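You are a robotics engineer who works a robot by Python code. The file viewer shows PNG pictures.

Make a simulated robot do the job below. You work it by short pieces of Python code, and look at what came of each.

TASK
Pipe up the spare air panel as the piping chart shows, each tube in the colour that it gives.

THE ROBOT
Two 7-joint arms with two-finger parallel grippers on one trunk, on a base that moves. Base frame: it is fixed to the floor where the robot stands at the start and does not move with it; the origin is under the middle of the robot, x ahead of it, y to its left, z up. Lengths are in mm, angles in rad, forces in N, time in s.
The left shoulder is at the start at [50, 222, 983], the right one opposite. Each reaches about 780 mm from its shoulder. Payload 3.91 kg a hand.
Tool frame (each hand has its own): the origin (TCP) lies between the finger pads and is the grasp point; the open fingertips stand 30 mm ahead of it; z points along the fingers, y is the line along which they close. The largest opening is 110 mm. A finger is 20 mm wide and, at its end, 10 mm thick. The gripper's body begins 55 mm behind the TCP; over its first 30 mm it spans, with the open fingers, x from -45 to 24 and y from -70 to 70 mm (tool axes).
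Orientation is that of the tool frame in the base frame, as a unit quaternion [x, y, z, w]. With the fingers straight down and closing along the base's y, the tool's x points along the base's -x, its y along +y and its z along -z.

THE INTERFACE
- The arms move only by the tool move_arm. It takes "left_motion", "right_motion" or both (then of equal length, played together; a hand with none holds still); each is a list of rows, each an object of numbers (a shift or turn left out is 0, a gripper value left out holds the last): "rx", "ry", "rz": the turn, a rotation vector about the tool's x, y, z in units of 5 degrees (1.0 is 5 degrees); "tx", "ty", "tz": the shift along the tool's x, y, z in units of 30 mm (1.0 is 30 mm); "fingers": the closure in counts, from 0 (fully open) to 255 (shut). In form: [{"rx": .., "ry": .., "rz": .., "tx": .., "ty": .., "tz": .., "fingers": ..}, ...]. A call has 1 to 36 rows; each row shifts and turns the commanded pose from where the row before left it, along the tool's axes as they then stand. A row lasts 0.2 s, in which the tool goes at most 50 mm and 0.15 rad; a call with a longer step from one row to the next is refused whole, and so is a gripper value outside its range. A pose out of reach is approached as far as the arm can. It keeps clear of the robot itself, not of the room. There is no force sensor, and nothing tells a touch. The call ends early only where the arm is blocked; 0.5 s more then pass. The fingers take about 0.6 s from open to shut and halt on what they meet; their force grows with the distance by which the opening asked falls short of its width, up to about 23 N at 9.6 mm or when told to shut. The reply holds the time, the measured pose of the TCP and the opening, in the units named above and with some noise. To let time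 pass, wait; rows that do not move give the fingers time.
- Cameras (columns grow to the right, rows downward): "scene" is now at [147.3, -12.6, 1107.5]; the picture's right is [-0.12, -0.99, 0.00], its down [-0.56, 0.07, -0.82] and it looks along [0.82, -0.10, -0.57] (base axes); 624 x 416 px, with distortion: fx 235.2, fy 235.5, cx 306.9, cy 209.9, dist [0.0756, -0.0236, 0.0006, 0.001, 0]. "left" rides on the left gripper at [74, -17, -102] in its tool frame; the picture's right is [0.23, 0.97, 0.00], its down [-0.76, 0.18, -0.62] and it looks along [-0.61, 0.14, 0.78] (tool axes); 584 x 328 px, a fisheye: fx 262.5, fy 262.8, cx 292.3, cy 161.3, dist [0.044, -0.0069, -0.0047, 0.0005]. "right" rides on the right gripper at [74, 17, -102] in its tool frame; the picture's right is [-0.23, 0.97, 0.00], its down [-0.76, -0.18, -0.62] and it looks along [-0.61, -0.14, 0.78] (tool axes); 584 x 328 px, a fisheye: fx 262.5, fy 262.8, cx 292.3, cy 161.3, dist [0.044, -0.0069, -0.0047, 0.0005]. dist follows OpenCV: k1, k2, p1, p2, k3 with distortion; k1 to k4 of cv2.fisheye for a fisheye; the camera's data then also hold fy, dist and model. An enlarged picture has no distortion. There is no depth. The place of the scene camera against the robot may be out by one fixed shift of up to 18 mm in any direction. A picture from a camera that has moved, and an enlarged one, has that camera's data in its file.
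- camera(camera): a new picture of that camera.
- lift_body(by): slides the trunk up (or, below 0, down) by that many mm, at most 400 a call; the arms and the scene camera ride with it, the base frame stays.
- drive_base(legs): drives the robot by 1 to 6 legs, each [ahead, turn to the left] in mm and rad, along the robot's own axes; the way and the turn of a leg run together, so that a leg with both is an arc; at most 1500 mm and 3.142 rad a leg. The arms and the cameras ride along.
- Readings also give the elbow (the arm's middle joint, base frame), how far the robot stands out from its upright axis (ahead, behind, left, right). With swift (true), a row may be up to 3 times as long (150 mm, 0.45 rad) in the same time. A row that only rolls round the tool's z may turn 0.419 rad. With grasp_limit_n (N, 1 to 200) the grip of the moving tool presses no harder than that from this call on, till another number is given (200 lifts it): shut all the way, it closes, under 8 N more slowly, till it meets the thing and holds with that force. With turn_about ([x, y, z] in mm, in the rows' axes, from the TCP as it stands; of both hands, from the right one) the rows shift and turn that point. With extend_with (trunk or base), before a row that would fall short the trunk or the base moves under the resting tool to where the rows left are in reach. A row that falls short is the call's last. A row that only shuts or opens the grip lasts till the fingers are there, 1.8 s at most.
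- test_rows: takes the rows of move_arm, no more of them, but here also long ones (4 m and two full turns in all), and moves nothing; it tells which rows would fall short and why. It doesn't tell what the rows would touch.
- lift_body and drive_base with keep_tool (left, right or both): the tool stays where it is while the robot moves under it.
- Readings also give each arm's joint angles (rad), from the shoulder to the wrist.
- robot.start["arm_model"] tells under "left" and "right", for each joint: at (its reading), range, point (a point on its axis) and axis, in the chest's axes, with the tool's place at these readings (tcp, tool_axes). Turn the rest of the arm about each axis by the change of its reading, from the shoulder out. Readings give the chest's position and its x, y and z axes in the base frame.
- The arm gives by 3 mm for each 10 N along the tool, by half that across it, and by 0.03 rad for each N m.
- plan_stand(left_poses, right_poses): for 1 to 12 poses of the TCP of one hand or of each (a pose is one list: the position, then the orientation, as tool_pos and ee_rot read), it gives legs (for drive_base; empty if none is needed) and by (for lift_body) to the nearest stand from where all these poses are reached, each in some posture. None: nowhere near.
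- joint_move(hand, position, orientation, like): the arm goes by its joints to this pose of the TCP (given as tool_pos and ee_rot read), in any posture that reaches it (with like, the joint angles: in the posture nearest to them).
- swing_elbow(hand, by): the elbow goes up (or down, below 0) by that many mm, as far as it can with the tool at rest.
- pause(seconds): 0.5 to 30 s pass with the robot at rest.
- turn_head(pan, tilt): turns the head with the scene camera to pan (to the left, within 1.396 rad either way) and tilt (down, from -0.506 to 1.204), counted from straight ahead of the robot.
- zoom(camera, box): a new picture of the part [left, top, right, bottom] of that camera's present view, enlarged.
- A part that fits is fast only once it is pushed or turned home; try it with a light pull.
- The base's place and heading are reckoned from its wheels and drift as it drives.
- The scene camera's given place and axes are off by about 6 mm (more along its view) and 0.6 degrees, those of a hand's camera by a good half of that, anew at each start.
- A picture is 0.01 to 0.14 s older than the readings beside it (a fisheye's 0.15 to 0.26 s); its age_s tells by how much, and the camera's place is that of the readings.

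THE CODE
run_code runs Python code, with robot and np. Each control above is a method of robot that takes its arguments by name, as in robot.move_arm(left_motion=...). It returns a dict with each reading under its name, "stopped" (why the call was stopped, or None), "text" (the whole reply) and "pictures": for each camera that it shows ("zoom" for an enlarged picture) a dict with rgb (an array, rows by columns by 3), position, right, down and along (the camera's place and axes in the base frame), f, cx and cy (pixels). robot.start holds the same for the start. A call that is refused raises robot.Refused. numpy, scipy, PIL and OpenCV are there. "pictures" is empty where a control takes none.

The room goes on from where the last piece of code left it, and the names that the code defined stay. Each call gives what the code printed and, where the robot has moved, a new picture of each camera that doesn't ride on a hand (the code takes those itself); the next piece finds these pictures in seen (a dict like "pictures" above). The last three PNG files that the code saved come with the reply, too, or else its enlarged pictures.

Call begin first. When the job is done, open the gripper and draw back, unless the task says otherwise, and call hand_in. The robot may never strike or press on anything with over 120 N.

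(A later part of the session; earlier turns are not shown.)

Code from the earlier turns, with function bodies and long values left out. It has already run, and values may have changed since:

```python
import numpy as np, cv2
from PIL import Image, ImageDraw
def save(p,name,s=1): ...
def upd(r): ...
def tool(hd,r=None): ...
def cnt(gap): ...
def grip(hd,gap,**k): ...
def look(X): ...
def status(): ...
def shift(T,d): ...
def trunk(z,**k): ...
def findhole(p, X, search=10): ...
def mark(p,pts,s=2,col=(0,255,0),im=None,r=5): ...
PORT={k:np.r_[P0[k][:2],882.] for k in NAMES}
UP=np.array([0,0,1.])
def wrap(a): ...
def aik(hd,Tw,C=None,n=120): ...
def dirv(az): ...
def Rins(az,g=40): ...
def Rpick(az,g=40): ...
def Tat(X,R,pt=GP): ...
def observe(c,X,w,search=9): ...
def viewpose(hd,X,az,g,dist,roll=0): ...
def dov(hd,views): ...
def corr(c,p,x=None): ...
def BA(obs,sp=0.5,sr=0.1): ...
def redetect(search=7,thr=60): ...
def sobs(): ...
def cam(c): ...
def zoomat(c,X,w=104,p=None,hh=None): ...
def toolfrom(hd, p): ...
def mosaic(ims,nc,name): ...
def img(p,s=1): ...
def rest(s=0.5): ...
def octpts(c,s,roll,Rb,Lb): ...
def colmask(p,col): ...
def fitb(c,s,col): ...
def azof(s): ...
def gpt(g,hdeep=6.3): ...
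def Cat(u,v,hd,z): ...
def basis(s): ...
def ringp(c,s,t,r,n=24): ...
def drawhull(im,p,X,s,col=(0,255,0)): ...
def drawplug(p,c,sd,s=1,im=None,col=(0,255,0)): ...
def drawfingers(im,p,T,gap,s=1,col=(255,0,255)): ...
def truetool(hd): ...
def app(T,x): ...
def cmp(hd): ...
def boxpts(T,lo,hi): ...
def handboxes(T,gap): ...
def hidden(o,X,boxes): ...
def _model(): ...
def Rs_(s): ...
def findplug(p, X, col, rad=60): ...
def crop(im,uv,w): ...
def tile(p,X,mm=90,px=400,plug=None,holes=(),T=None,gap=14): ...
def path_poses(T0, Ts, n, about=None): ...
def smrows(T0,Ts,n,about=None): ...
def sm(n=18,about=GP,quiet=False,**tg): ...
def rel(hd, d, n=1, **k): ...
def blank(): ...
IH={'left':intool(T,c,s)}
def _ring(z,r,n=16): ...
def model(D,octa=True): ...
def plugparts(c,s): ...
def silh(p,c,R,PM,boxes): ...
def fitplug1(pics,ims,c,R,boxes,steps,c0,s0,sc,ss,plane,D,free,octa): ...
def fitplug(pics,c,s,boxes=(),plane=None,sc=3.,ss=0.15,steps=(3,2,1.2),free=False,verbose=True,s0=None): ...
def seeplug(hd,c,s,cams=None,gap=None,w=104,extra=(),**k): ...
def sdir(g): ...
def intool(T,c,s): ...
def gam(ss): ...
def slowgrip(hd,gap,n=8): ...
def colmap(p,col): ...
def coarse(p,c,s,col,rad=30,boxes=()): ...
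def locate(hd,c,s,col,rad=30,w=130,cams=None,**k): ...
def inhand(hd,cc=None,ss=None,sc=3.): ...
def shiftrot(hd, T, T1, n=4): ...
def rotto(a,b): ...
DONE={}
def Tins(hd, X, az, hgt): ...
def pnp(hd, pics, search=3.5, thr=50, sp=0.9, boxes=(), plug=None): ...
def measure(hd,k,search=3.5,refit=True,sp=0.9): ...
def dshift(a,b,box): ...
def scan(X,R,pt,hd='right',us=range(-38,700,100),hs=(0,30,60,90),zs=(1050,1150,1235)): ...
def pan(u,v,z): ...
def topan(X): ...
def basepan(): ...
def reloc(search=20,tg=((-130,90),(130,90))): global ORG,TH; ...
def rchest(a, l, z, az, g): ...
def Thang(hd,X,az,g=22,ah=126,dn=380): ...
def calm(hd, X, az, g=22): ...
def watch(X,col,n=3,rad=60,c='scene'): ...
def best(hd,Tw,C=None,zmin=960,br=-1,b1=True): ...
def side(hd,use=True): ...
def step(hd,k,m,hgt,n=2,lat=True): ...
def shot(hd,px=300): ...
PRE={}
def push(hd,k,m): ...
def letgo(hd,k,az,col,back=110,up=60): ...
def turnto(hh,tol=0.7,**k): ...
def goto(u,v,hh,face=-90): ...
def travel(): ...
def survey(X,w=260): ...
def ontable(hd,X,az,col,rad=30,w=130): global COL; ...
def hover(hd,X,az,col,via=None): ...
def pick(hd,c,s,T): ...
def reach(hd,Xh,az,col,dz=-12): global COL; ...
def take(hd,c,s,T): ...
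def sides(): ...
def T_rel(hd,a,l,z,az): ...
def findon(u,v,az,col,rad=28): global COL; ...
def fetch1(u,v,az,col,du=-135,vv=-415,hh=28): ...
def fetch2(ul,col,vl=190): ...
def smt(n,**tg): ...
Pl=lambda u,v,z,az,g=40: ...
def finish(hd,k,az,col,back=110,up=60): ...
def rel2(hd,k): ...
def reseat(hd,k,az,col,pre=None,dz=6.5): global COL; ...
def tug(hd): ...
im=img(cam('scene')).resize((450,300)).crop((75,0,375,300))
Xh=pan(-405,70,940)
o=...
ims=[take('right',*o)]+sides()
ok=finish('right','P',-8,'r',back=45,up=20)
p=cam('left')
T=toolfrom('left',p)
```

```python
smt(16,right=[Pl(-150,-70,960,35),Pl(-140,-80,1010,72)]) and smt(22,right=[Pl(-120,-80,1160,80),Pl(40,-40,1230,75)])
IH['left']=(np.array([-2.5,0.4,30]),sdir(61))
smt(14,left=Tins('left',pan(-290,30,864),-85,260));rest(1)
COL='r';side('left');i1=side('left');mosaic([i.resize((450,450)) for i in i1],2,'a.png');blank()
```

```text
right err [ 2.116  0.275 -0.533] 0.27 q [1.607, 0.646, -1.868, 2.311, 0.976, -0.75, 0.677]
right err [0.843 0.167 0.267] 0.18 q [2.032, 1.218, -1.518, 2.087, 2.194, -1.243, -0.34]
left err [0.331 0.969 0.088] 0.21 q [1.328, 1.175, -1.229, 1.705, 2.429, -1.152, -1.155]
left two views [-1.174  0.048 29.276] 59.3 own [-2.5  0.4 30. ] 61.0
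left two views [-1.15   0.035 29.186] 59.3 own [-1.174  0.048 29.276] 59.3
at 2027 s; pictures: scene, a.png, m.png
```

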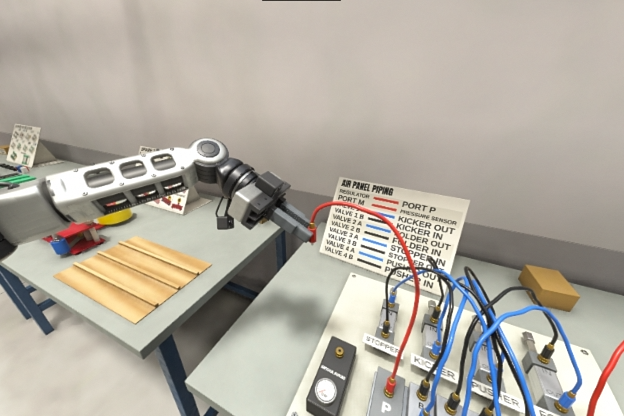

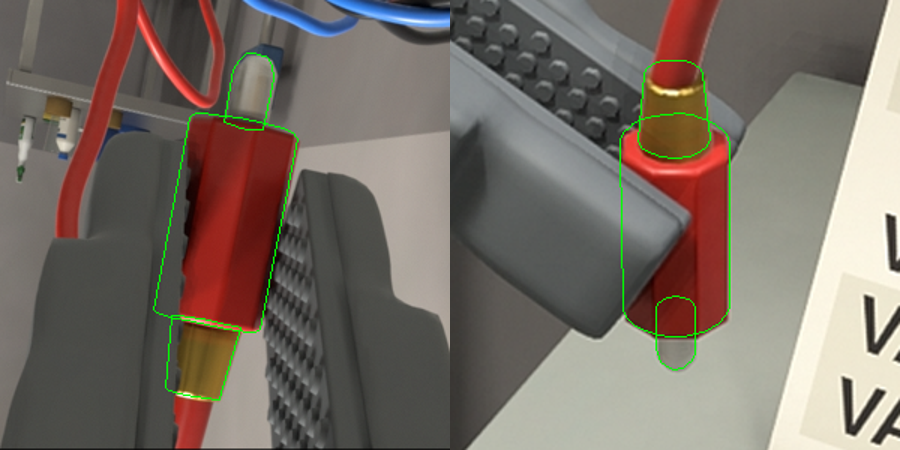

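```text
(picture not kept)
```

```python
smt(20,right=Pl(350,-30,1260,70))
print(best('left',Tins('left',PORT['REG'],-72,-15),Cat(*basepan(),1020),zmin=900))
smt(22,left=[Tins('left',pan(-285,35,864),-75,100),Tins('left',PORT['REG'],-72,35)])
trunk(1020,keep_tool='left');status()
smt(8,left=Tins('left',PORT['REG'],-72,9));look(PORT['REG']);rest(1)
for i in range(4):
    m=rel2('left','REG')
    if np.linalg.norm(m['e'][:2])<0.6 and i:break
    if i<3: rel('left',np.r_[-m['e'][:2]*0.85,0.8*(5.5-m['e'][2])],2);rest()
mosaic([m['im'],m['im2']],2,'m.png')
```

```text
right err [ 1.403  0.025 -1.633] 0.1 q [1.962, 1.466, -1.335, 1.265, 2.159, -1.946, -1.072]
(array([ 1.169,  1.129, -1.211,  1.934,  2.064, -0.763, -0.782]), 0.58, array([316.926, 539.984, 970.128]))
left err [ 2.394  1.505 -0.055] 0.29 q [0.935, 0.995, -1.433, 1.696, 2.26, -0.517, -1.321]
trunk None [111.5, 66.0, 1023.1]
left [569.4 185.6 936.2] z [ 0.215 -0.833 -0.51 ] x [-0.131  0.493 -0.86 ] gap 13.5 q [1.456, 1.14, -1.398, 1.95, 2.161, -0.768, -0.721] el [321.1, 546.3, 1011.3]
right [ 461.5 -426.2 1060. ] z [ 0.259  0.589 -0.765] x [-0.306 -0.701 -0.644] gap 22.6 q [1.958, 1.471, -1.34, 1.269, 2.161, -1.941, -1.075] el [189.2, -453.8, 1044.3]
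base [112.2, 64.6, -0.04] chest [111.5, 66.0, 1023.1] trunk [-262.0, 220.0] clock 2039.3
left err [ 1.094 -0.195  1.245] 0.29 q [1.388, 1.14, -1.405, 1.944, 2.154, -0.73, -0.787]
 in hand moved [-0.047  0.218 -0.055] dgamma 1.1
 pnp [] [0. 0. 0.] [0. 0. 0.] rms 0.0
 tip-port [-1.302 -0.249  8.513] tilt [ 0.104 -0.027] target seen False
two views tip-port [-1.323 -0.418  8.602]
 in hand moved [-0.078 -0.035 -0.04 ] dgamma 0.2
 pnp [] [0. 0. 0.] [0. 0. 0.] rms 0.0
 tip-port [0.636 0.481 5.439] tilt [ 0.12  -0.037] target seen False
two views tip-port [0.489 0.462 5.222]
 in hand moved [-0.02  -0.008 -0.01 ] dgamma 0.1
 pnp [] [0. 0. 0.] [0. 0. 0.] rms 0.0
 tip-port [-0.844 -0.529  6.14 ] tilt [0.12  0.012] target seen False
two views tip-port [-0.624 -1.242  6.085]
 in hand moved [0.036 0.002 0.021] dgamma 0.4
 pnp [] [0. 0. 0.] [0. 0. 0.] rms 0.0
 tip-port [0.721 0.169 6.158] tilt [ 0.103 -0.059] target seen False
two views tip-port [0.5   0.421 6.057]
at 2047 s; pictures: scene, m.png
```

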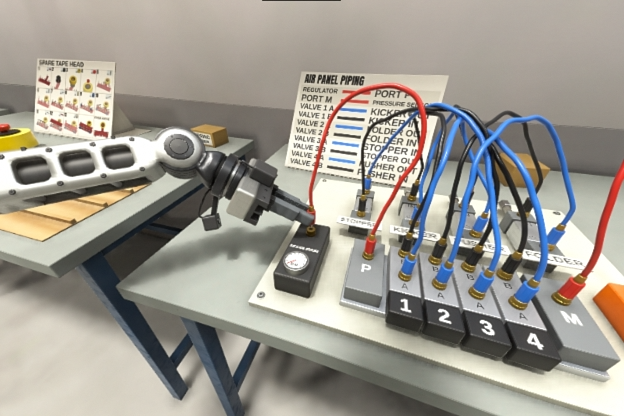

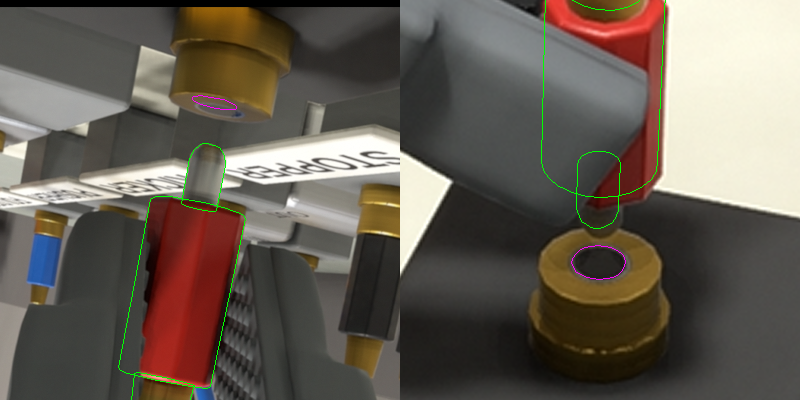

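```python
import inspect
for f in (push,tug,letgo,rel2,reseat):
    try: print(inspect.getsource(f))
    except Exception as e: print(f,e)
print(m)
print(status())
```

```text
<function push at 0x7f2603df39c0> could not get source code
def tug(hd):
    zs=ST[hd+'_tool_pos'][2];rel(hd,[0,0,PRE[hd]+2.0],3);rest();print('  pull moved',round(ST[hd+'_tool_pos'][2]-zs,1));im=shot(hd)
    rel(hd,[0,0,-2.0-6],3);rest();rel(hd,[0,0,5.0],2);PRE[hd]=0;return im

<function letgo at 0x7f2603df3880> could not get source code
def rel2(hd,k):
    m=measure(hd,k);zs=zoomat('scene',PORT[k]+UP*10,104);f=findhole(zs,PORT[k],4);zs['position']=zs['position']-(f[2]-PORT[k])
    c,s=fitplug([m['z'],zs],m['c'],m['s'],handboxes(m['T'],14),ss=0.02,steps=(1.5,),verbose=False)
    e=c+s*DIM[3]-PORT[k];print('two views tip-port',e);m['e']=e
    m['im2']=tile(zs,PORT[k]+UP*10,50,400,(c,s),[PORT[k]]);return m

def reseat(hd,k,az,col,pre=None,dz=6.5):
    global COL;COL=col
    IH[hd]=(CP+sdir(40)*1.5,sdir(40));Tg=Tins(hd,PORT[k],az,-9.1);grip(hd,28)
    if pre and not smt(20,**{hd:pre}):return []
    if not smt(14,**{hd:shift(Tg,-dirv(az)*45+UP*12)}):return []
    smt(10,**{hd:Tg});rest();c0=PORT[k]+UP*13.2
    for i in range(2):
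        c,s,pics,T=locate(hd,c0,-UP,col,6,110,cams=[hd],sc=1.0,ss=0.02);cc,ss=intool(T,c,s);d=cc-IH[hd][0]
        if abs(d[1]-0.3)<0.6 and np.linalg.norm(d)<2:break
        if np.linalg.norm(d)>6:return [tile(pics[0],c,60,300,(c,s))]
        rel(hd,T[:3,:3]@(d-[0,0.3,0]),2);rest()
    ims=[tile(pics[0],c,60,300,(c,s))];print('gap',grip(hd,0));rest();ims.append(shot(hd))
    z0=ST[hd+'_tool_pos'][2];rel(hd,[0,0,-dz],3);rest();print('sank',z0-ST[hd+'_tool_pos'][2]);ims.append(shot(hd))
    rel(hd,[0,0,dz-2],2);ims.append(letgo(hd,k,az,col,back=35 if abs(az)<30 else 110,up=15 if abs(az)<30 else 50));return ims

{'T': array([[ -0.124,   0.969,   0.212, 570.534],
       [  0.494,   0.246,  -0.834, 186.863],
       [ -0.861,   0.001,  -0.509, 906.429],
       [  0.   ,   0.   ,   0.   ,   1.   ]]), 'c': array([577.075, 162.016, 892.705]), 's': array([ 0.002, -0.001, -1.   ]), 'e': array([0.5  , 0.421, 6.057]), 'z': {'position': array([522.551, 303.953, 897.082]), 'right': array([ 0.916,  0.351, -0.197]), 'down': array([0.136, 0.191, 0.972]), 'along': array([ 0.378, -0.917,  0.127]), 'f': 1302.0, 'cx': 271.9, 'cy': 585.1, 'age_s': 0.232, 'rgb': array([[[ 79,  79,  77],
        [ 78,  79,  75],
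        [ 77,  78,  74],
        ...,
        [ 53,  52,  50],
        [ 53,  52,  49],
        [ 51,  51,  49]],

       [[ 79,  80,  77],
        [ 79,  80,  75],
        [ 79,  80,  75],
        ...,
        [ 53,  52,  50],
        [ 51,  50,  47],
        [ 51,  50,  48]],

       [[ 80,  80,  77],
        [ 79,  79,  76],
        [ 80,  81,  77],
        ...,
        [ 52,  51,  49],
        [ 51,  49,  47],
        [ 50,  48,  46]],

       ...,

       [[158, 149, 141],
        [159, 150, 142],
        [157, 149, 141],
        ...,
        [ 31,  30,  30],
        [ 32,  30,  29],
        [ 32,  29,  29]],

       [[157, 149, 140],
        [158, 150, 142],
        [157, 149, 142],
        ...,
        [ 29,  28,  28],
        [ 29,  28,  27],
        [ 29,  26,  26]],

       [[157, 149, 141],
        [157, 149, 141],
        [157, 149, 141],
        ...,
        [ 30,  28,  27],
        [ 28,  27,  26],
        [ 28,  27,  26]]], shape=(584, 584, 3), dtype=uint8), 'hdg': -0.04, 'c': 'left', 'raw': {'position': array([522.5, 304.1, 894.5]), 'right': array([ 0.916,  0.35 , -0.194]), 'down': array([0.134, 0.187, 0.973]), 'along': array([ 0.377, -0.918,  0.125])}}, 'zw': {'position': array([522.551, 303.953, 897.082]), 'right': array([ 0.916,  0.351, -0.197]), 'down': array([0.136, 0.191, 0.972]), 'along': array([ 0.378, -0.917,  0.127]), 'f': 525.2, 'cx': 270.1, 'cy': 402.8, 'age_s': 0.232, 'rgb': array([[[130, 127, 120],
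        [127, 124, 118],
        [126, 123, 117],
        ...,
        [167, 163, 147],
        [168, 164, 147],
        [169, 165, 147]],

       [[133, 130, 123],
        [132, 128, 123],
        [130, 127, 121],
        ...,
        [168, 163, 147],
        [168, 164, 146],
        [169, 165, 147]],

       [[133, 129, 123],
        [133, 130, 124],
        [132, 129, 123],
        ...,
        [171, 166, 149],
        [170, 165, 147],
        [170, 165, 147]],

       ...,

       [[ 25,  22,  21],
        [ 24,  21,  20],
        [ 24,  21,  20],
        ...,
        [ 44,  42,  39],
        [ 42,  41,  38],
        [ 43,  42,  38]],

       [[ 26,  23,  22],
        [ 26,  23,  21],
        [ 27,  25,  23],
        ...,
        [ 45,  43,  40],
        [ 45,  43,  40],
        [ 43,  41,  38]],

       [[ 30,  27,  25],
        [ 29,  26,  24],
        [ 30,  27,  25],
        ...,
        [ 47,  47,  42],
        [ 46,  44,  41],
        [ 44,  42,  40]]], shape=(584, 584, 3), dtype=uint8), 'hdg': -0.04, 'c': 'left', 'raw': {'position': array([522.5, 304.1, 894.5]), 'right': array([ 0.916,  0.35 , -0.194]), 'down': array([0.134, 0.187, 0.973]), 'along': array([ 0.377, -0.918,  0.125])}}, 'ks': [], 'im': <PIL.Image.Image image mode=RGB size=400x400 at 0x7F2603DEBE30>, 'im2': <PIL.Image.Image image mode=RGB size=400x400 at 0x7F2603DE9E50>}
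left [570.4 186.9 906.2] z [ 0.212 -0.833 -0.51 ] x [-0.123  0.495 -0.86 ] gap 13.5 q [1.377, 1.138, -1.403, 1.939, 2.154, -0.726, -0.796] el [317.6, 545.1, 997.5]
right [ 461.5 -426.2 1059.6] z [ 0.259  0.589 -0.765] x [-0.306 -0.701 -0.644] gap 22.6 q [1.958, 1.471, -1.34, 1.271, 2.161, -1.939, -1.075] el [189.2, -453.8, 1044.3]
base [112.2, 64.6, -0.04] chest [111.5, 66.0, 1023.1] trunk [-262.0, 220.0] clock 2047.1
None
at 2047 s; pictures: none, as the robot has not moved
```

```python
import glob,re
src=''.join(open(f).read() for f in sorted(glob.glob('lib*.py'),key=lambda s:int(re.findall(r'\d+',s)[0]) if re.findall(r'\d+',s) else 0))
for nm in ('push','letgo','shot','measure'):
    idx=[mm.start() for mm in re.finditer(r'^def '+nm+r'\(',src,re.M)]
    if idx:
        t=src[idx[-1]:];e=re.search(r'\n(?=\S)',t);print(t[:e.start()] if e else t);print()
m=rel2('left','REG')
mosaic([m['im'],m['im2']],2,'m.png')
```

```text
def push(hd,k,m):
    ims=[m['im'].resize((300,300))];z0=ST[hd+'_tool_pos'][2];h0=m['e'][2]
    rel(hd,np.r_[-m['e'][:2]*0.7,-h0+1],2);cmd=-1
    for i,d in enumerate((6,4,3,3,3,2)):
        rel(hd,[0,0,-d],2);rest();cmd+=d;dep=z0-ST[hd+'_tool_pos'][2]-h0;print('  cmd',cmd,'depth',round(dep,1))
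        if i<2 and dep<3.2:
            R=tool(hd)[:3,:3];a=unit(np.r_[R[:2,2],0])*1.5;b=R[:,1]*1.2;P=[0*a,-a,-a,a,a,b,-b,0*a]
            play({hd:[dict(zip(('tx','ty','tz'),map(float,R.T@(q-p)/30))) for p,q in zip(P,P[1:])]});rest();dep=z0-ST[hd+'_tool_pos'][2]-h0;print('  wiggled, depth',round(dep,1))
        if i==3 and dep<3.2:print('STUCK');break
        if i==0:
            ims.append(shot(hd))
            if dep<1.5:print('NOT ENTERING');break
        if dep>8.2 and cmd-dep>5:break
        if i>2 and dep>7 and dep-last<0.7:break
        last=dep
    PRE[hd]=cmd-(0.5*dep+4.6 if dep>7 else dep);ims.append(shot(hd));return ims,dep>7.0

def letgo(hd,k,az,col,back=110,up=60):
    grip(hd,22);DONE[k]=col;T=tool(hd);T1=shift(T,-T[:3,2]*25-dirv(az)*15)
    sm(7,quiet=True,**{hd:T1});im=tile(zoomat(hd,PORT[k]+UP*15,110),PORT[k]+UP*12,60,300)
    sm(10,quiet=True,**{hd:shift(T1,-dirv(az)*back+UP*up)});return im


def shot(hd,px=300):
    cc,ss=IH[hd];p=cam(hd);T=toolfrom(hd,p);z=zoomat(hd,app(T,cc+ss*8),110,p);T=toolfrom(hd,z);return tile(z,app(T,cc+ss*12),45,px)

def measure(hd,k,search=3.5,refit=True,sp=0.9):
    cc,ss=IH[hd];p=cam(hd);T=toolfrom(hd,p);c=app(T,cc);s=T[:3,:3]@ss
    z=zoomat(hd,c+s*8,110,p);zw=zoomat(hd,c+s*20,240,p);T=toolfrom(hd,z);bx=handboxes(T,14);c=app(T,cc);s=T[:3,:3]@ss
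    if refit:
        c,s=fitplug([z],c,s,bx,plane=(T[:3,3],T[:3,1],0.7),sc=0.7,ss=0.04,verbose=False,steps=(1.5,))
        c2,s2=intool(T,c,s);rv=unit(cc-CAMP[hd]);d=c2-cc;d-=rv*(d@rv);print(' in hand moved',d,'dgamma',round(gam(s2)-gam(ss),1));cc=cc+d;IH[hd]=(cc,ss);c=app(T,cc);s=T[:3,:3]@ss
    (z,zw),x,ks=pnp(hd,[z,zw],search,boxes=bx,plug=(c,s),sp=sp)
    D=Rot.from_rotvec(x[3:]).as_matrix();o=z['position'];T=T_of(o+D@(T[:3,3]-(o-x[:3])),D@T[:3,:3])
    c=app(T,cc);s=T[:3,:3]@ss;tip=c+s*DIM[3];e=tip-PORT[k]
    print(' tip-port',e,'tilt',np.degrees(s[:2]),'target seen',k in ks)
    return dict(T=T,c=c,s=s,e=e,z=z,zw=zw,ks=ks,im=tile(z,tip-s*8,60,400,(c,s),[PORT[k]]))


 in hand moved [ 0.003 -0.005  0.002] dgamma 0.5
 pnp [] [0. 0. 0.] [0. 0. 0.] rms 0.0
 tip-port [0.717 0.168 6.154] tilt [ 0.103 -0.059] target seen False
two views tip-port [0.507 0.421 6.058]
at 2047 s; pictures: m.png
```

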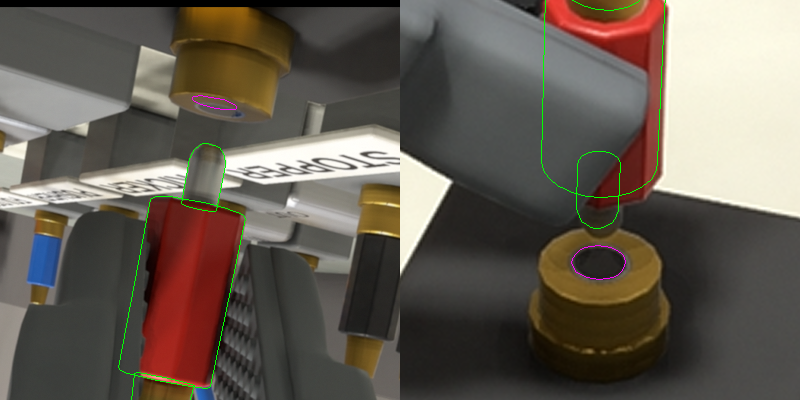

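```python
m['e']=np.array([0.5,0.3,5.6])
ims,ok=push('left','REG',m);print(ok,PRE)
zs=zoomat('scene',PORT['REG']+UP*10,104);ims.append(tile(zs,PORT['REG']+UP*10,50,300))
mosaic(ims,4,'m.png')
```

```text
cmd 5 depth 3.2
  cmd 9 depth 4.4
  cmd 12 depth 5.7
  cmd 15 depth 8.8
True {'right': 0, 'left': np.float64(5.999999999999954)}
at 2053 s; pictures: scene, m.png
```

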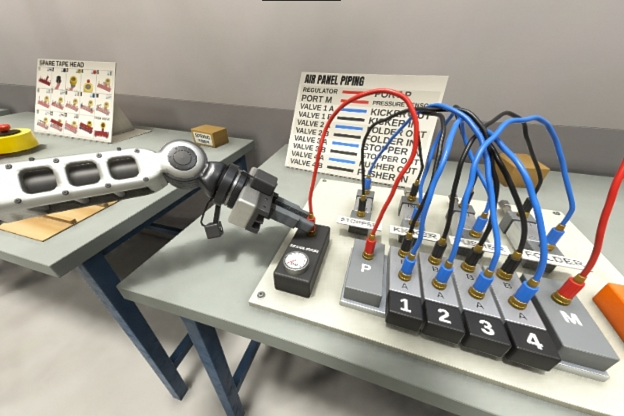

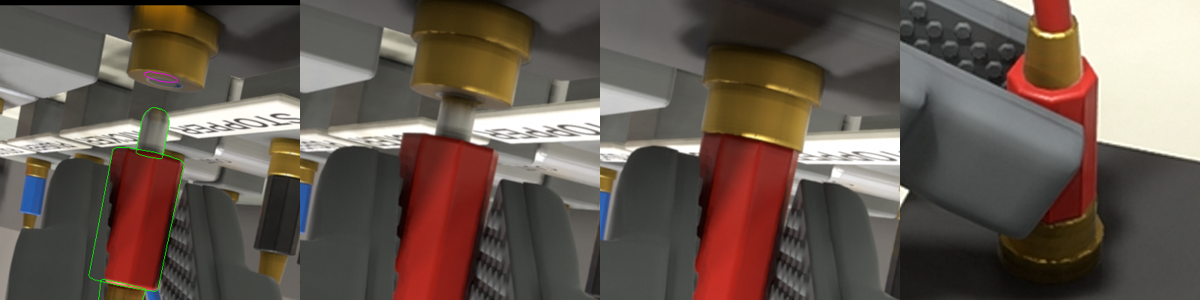

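```python
ims=[tug('left')];ims.append(shot('left'))
zs=zoomat('scene',PORT['REG']+UP*10,104);ims.append(tile(zs,PORT['REG']+UP*10,50,300))
mosaic(ims,3,'m.png');status()
```

```text
pull moved 0.4
left [569.5 186.1 891.9] z [ 0.211 -0.836 -0.506] x [-0.122  0.492 -0.862] gap 13.5 q [1.328, 1.136, -1.396, 1.932, 2.149, -0.707, -0.831] el [319.1, 545.2, 989.7]
right [ 462.4 -426.3 1059.5] z [ 0.259  0.589 -0.765] x [-0.306 -0.701 -0.644] gap 22.6 q [1.958, 1.47, -1.339, 1.269, 2.159, -1.941, -1.075] el [185.8, -451.0, 1046.5]
base [112.3, 64.6, -0.04] chest [112.3, 66.5, 1021.5] trunk [-262.0, 220.0] clock 2056.2
at 2056 s; pictures: scene, m.png
```

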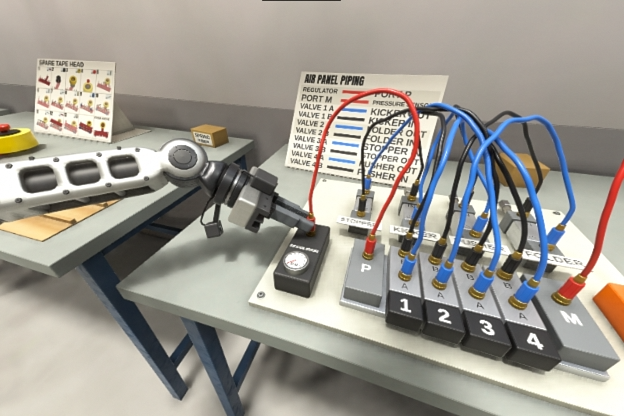

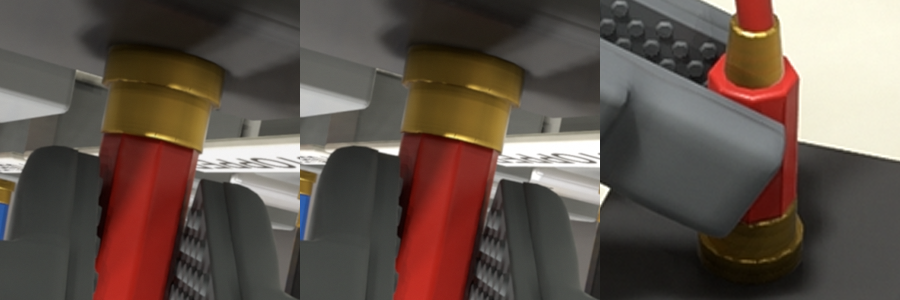

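```python
im=letgo('left','REG',-72,'r',110,70)
ims=[im]
from PIL import ImageDraw
for k in PORT:
    try:
        zs=zoomat('scene',PORT[k]+UP*5,104);t=tile(zs,PORT[k]+UP*5,40,300);ImageDraw.Draw(t).text((5,5),k,fill=(0,255,0));ims.append(t)
    except Exception as e:print(k,e)
print(list(PORT),DONE)
mosaic(ims[:12],4,'m.png');mosaic(ims[12:],4,'m2.png');status()
```

```text
['REG', 'P', '1A', '2A', '3A', '4A', '1B', '2B', '3B', '4B', 'M', 'PS', 'SO', 'KO', 'PO', 'FO', 'SI', 'KI', 'PI', 'FI'] {'KO': 'b', '1A': 'b', '1B': 'k', 'KI': 'k', 'PI': 'k', '4B': 'k', 'PO': 'b', '4A': 'b', '2B': 'k', 'FI': 'k', '3B': 'k', 'SO': 'k', '3A': 'b', 'SI': 'b', '2A': 'b', 'FO': 'b', 'M': 'r', 'PS': 'r', 'P': 'r', 'REG': 'r'}
left [534.2 330.1 970.7] z [ 0.213 -0.836 -0.506] x [-0.121  0.492 -0.862] gap 22.6 q [1.342, 1.491, -1.18, 1.852, 2.468, -1.126, -1.065] el [226.7, 579.1, 1020.0]
right [ 462.5 -426.2 1059.6] z [ 0.259  0.589 -0.765] x [-0.306 -0.701 -0.644] gap 22.6 q [1.958, 1.471, -1.339, 1.269, 2.159, -1.941, -1.075] el [185.8, -451.0, 1046.5]
base [112.2, 64.6, -0.038] chest [112.4, 66.5, 1021.6] trunk [-262.0, 220.0] clock 2060.7
at 2061 s; pictures: scene, m.png, m2.png
```

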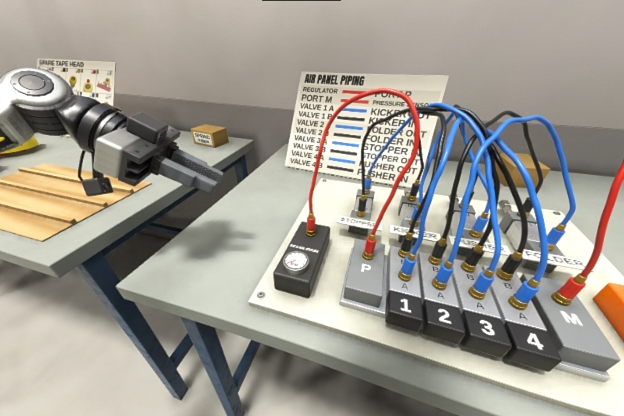

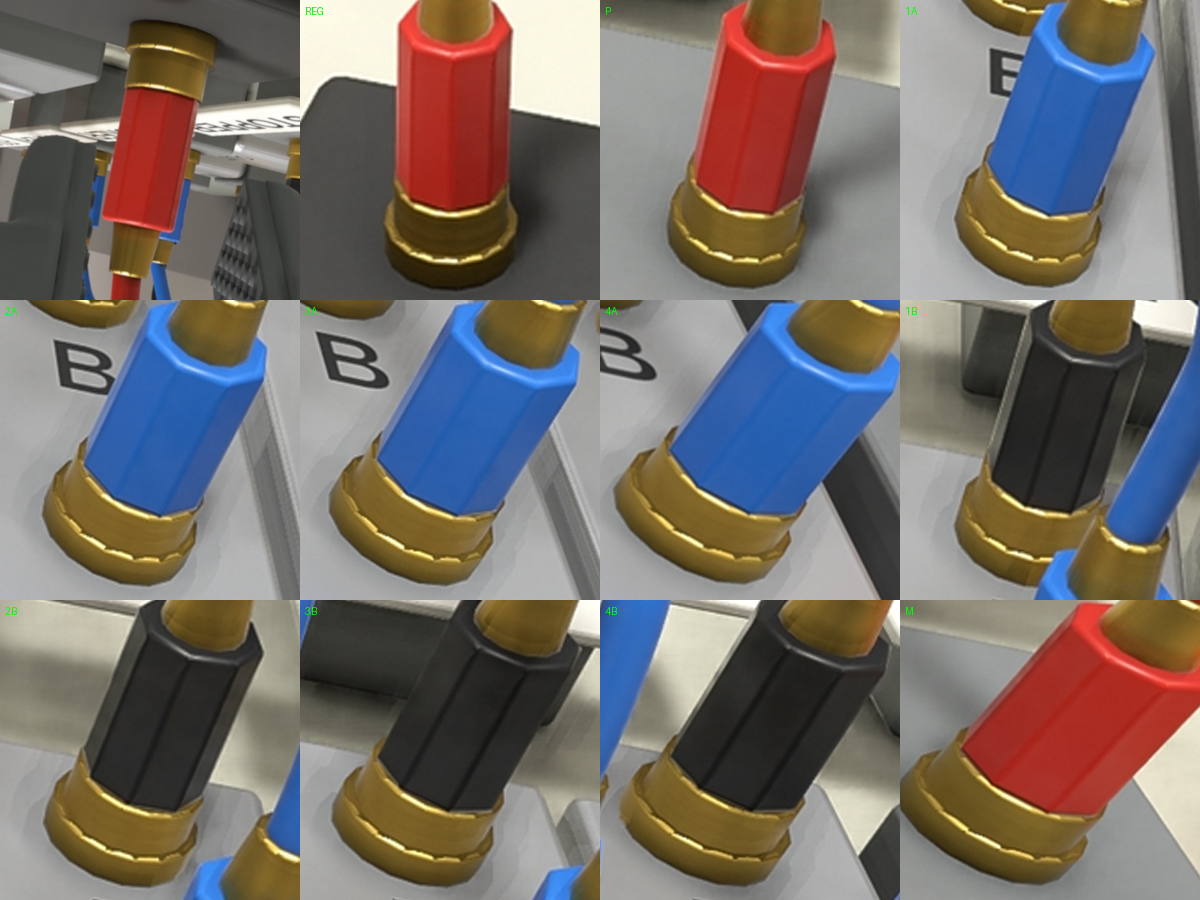

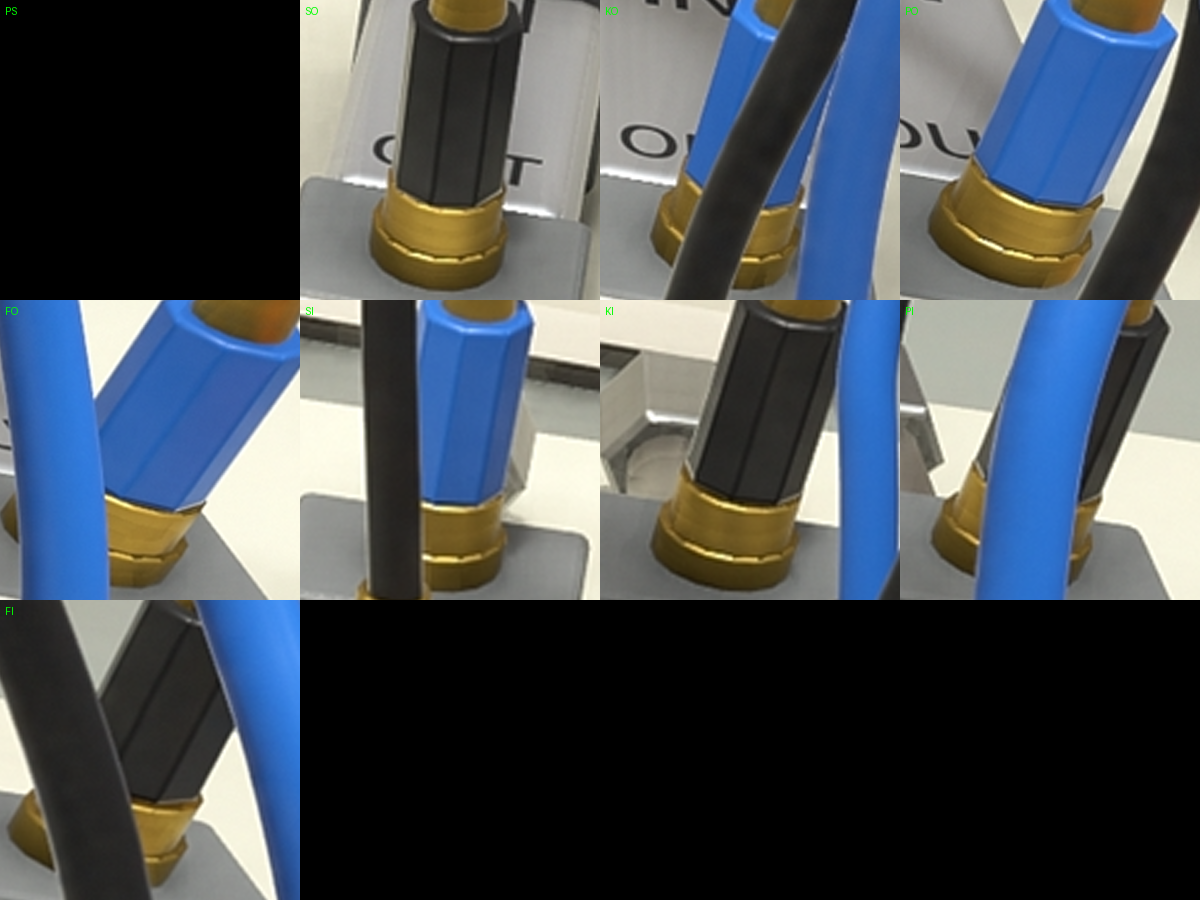

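```python
z=robot.zoom(camera='scene',box=[280,60,460,200]);Image.fromarray(z['pictures']['zoom']['rgb']).save('c.png')
for nm in ('look','trunk','rchest','grip','smt'):
    idx=[mm.start() for mm in re.finditer(r'^def '+nm+r'\(',src,re.M)]
    if idx:
        t=src[idx[-1]:];e=re.search(r'\n(?=\S)',t);print(t[:e.start()] if e else t);print()
```

```text
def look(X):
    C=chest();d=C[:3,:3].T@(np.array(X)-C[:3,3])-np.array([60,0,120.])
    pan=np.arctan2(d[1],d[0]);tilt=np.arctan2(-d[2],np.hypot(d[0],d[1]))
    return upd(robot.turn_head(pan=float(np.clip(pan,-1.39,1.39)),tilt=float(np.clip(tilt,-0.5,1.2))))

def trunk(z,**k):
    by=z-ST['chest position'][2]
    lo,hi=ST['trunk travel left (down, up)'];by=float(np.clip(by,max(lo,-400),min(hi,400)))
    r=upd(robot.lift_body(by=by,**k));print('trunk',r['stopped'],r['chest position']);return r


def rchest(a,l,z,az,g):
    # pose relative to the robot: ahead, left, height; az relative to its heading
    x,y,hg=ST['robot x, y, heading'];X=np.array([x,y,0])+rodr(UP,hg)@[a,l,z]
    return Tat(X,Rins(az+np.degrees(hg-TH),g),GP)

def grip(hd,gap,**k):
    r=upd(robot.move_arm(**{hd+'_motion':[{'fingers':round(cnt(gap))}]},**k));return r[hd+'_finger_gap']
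at 2061 s; pictures: c.png
```

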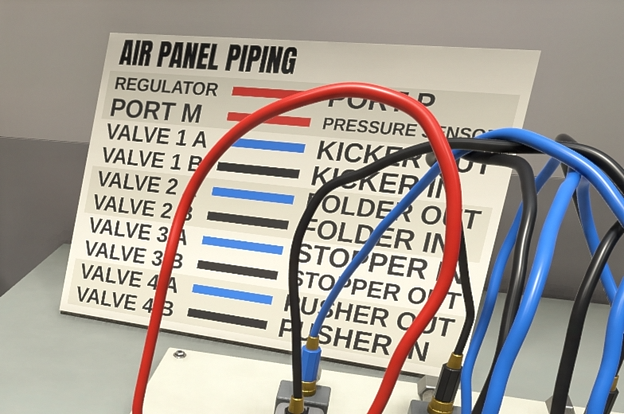

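```python
look(PORT['M']+UP*60)
ims=[]
for k in ('PS','M','FO','FI','PO','PI'):
    zs=zoomat('scene',PORT[k]+UP*5,104);t=tile(zs,PORT[k]+UP*5,36,400);ImageDraw.Draw(t).text((5,5),k,fill=(0,255,0));ims.append(t)
mosaic(ims,3,'m.png')
p=robot.camera(camera='left');Image.fromarray(p['pictures']['left']['rgb']).rotate(180).resize((1168,656)).save('l.png')
```

```text
at 2062 s; pictures: scene, m.png, l.png
```

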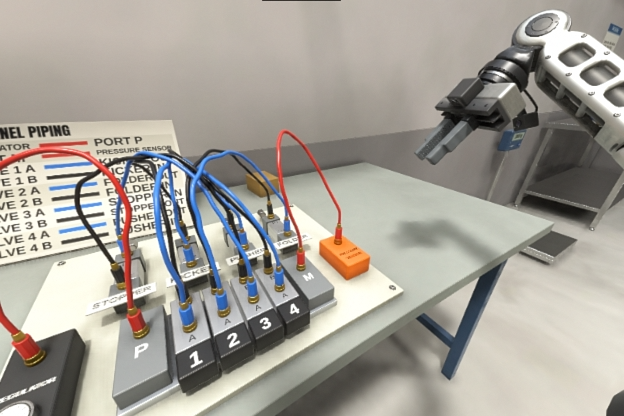

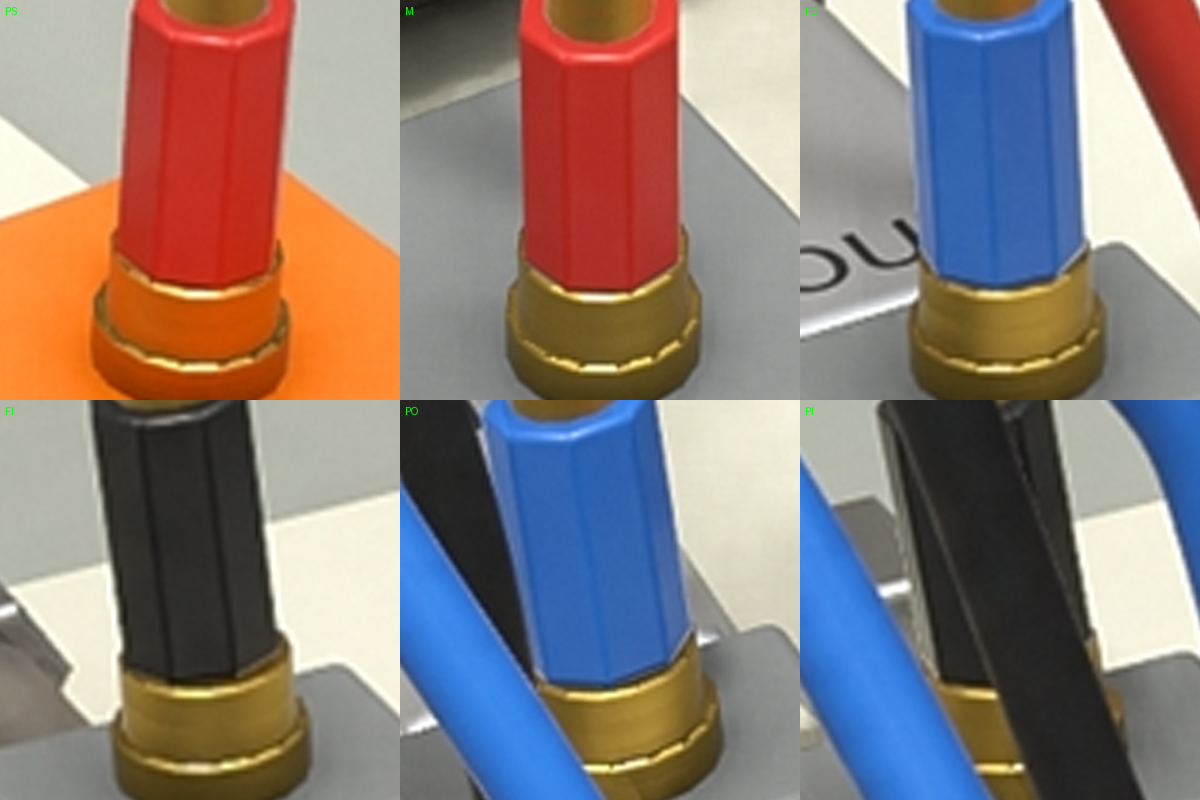

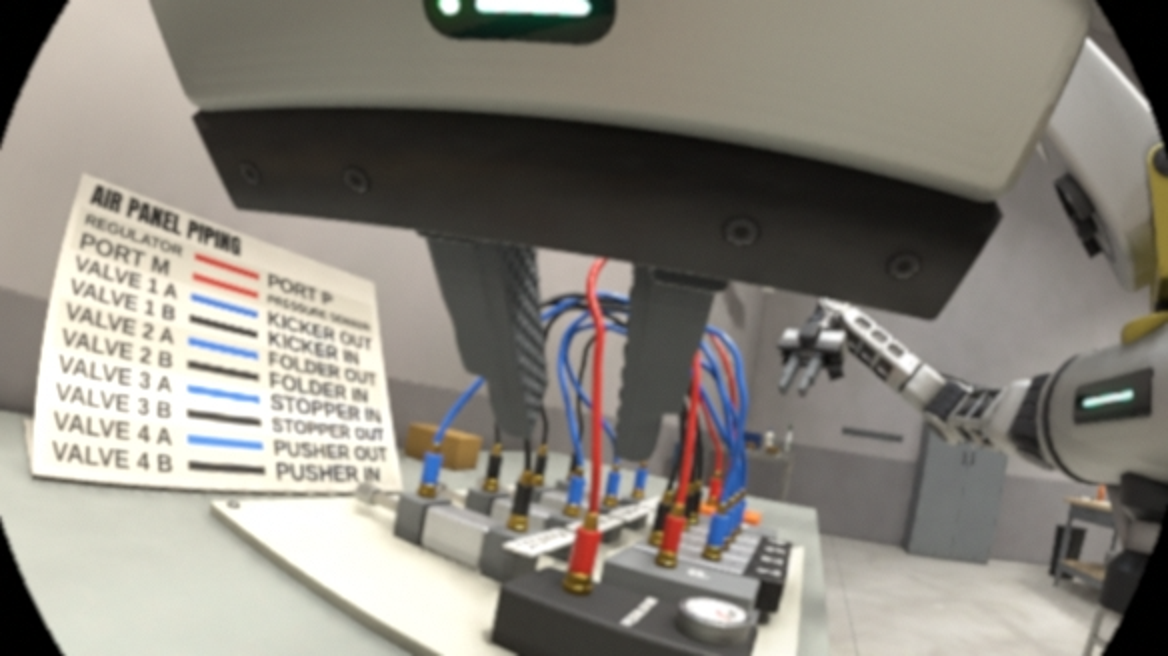

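```python
smt(8,left=shift(tool('left'),-UP*70));rest()
ims=[]
for k in ('REG','P','1A','1B','SO','SI','KO','KI','PO','PI','FO','FI'):
    zs=zoomat('left',PORT[k]+UP*5,98);t=tile(zs,PORT[k]+UP*5,50,300).rotate(180);ImageDraw.Draw(t).text((5,5),k,fill=(0,255,0));ims.append(t)
mosaic(ims,4,'m.png')
```

```text
left err [ 1.2  0.  -2.4] 0.0 q [1.192, 1.499, -1.257, 1.861, 2.492, -0.997, -1.262]
at 2065 s; pictures: scene, m.png
```

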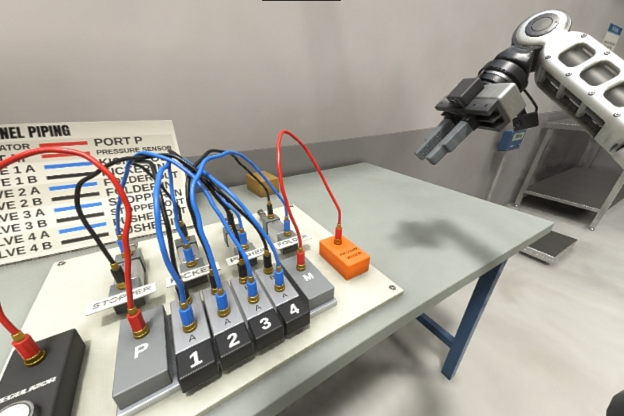

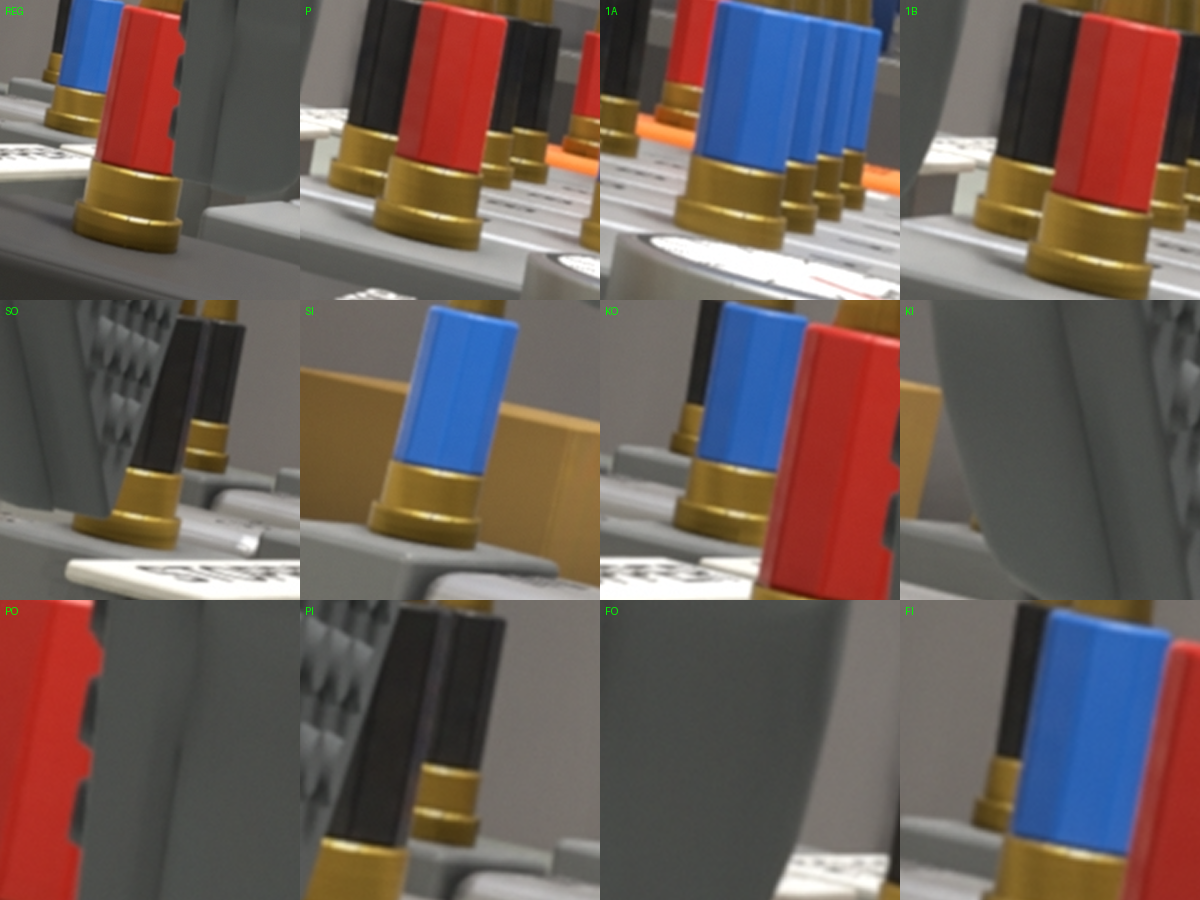

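```python
grip('left',110);rest()
ims=[]
def row():
    for k in ('KI','PO','FO','2B'):
        zs=zoomat('left',PORT[k]+UP*5,98);t=tile(zs,PORT[k]+UP*5,50,300).rotate(180);ImageDraw.Draw(t).text((5,5),k,fill=(0,255,0));ims.append(t)
row()
d=pan(0,1,0)-pan(0,0,0)
smt(6,left=shift(tool('left'),d*35));rest();row()
mosaic(ims,4,'m.png')
```

```text
left err [-1.271 -0.131  3.2  ] 0.0 q [1.243, 1.382, -1.285, 1.73, 2.463, -1.028, -1.248]
at 2068 s; pictures: scene, m.png
```

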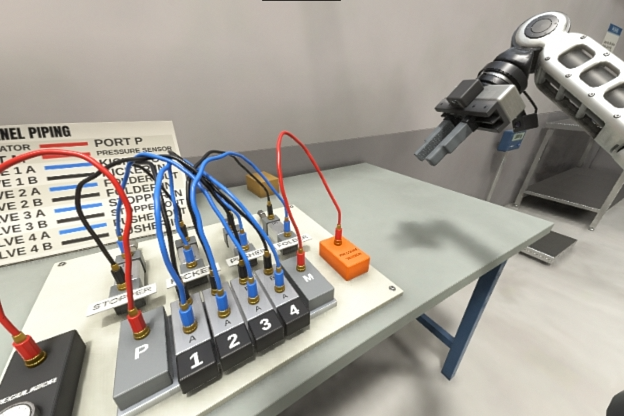

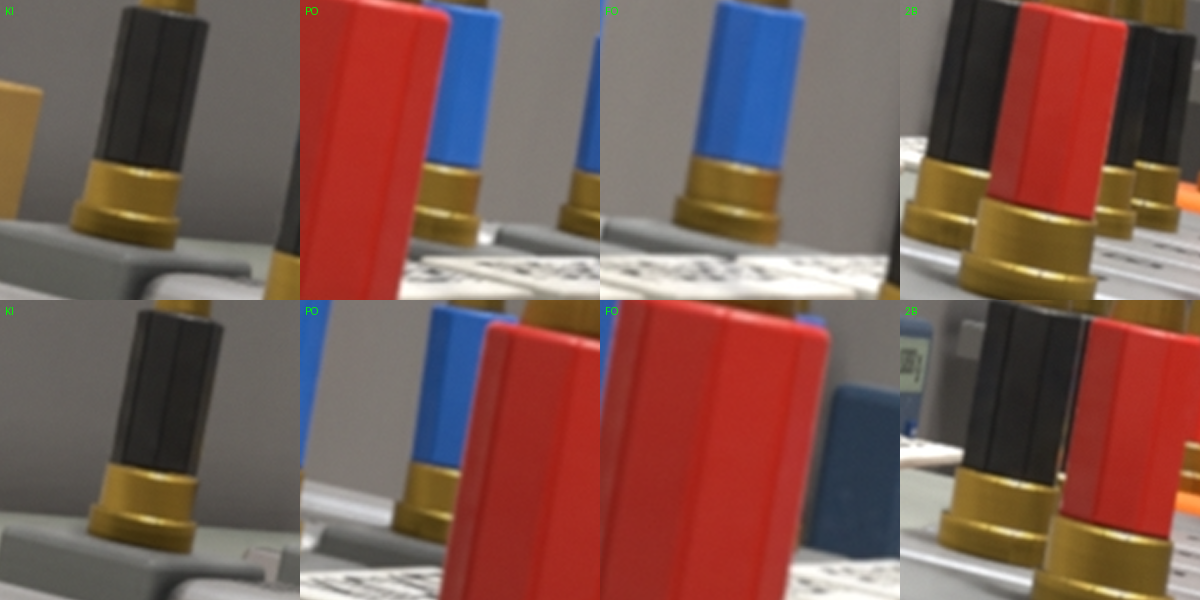

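```python
smt(10,left=shift(tool('left'),UP*100));rest()
trunk(1236);grip('right',110);status()
look(pan(0,80,880))
```

```text
left err [-0.1  0.9 -2. ] 0.0 q [1.414, 1.349, -1.143, 1.7, 2.412, -1.215, -0.984]
trunk None [113.9, 65.9, 1234.7]
left [ 569.7  328.1 1212.3] z [ 0.213 -0.836 -0.506] x [-0.121  0.492 -0.862] gap 109.7 q [1.442, 1.351, -1.178, 1.698, 2.419, -1.21, -0.991] el [262.8, 571.9, 1233.8]
right [ 460.8 -425.7 1271.5] z [ 0.262  0.589 -0.765] x [-0.305 -0.701 -0.644] gap 109.9 q [1.955, 1.475, -1.342, 1.276, 2.161, -1.936, -1.077] el [184.1, -453.6, 1258.4]
base [112.2, 64.6, -0.04] chest [113.7, 65.9, 1234.8] trunk [-479.0, 4.0] clock 2074.7
at 2076 s; pictures: scene
```

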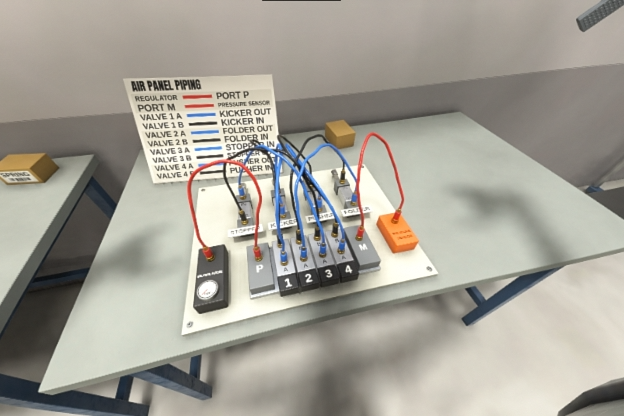

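```python
print(smt(20,left=rchest(400,250,1260,-50,40),right=rchest(400,-250,1260,50,40)))
r=upd(robot.pause(seconds=5))
z=robot.zoom(camera='scene',box=[170,110,440,310]);Image.fromarray(z['pictures']['zoom']['rgb']).resize((1248,int(1248*z['pictures']['zoom']['rgb'].shape[0]/z['pictures']['zoom']['rgb'].shape[1]))).save('c.png')
Image.fromarray(robot.start['pictures']['scene']['rgb']).save('s0.png')
status()
```

```text
left err [-1.301  0.139 -1.529] 0.41 q [1.747, 1.349, -1.072, 2.009, 2.002, -1.457, -0.077]
right err [-2.676  1.859 -0.029] 0.29 q [1.991, 1.389, -1.351, 2.004, 2.037, -1.412, -0.124]
True
left [ 511.4  313.6 1276.5] z [ 0.388 -0.508 -0.769] x [-0.473  0.607 -0.639] gap 109.7 q [1.747, 1.349, -1.072, 2.011, 2.002, -1.456, -0.077] el [260.8, 566.9, 1263.0]
right [ 491.6 -217.4 1275.2] z [ 0.43   0.473 -0.769] x [-0.516 -0.57  -0.639] gap 109.9 q [1.991, 1.391, -1.351, 2.004, 2.037, -1.412, -0.126] el [209.8, -452.1, 1270.8]
base [112.2, 64.6, -0.04] chest [112.3, 66.4, 1235.4] trunk [-479.0, 4.0] clock 2085.1
at 2085 s; pictures: scene, c.png, s0.png
```

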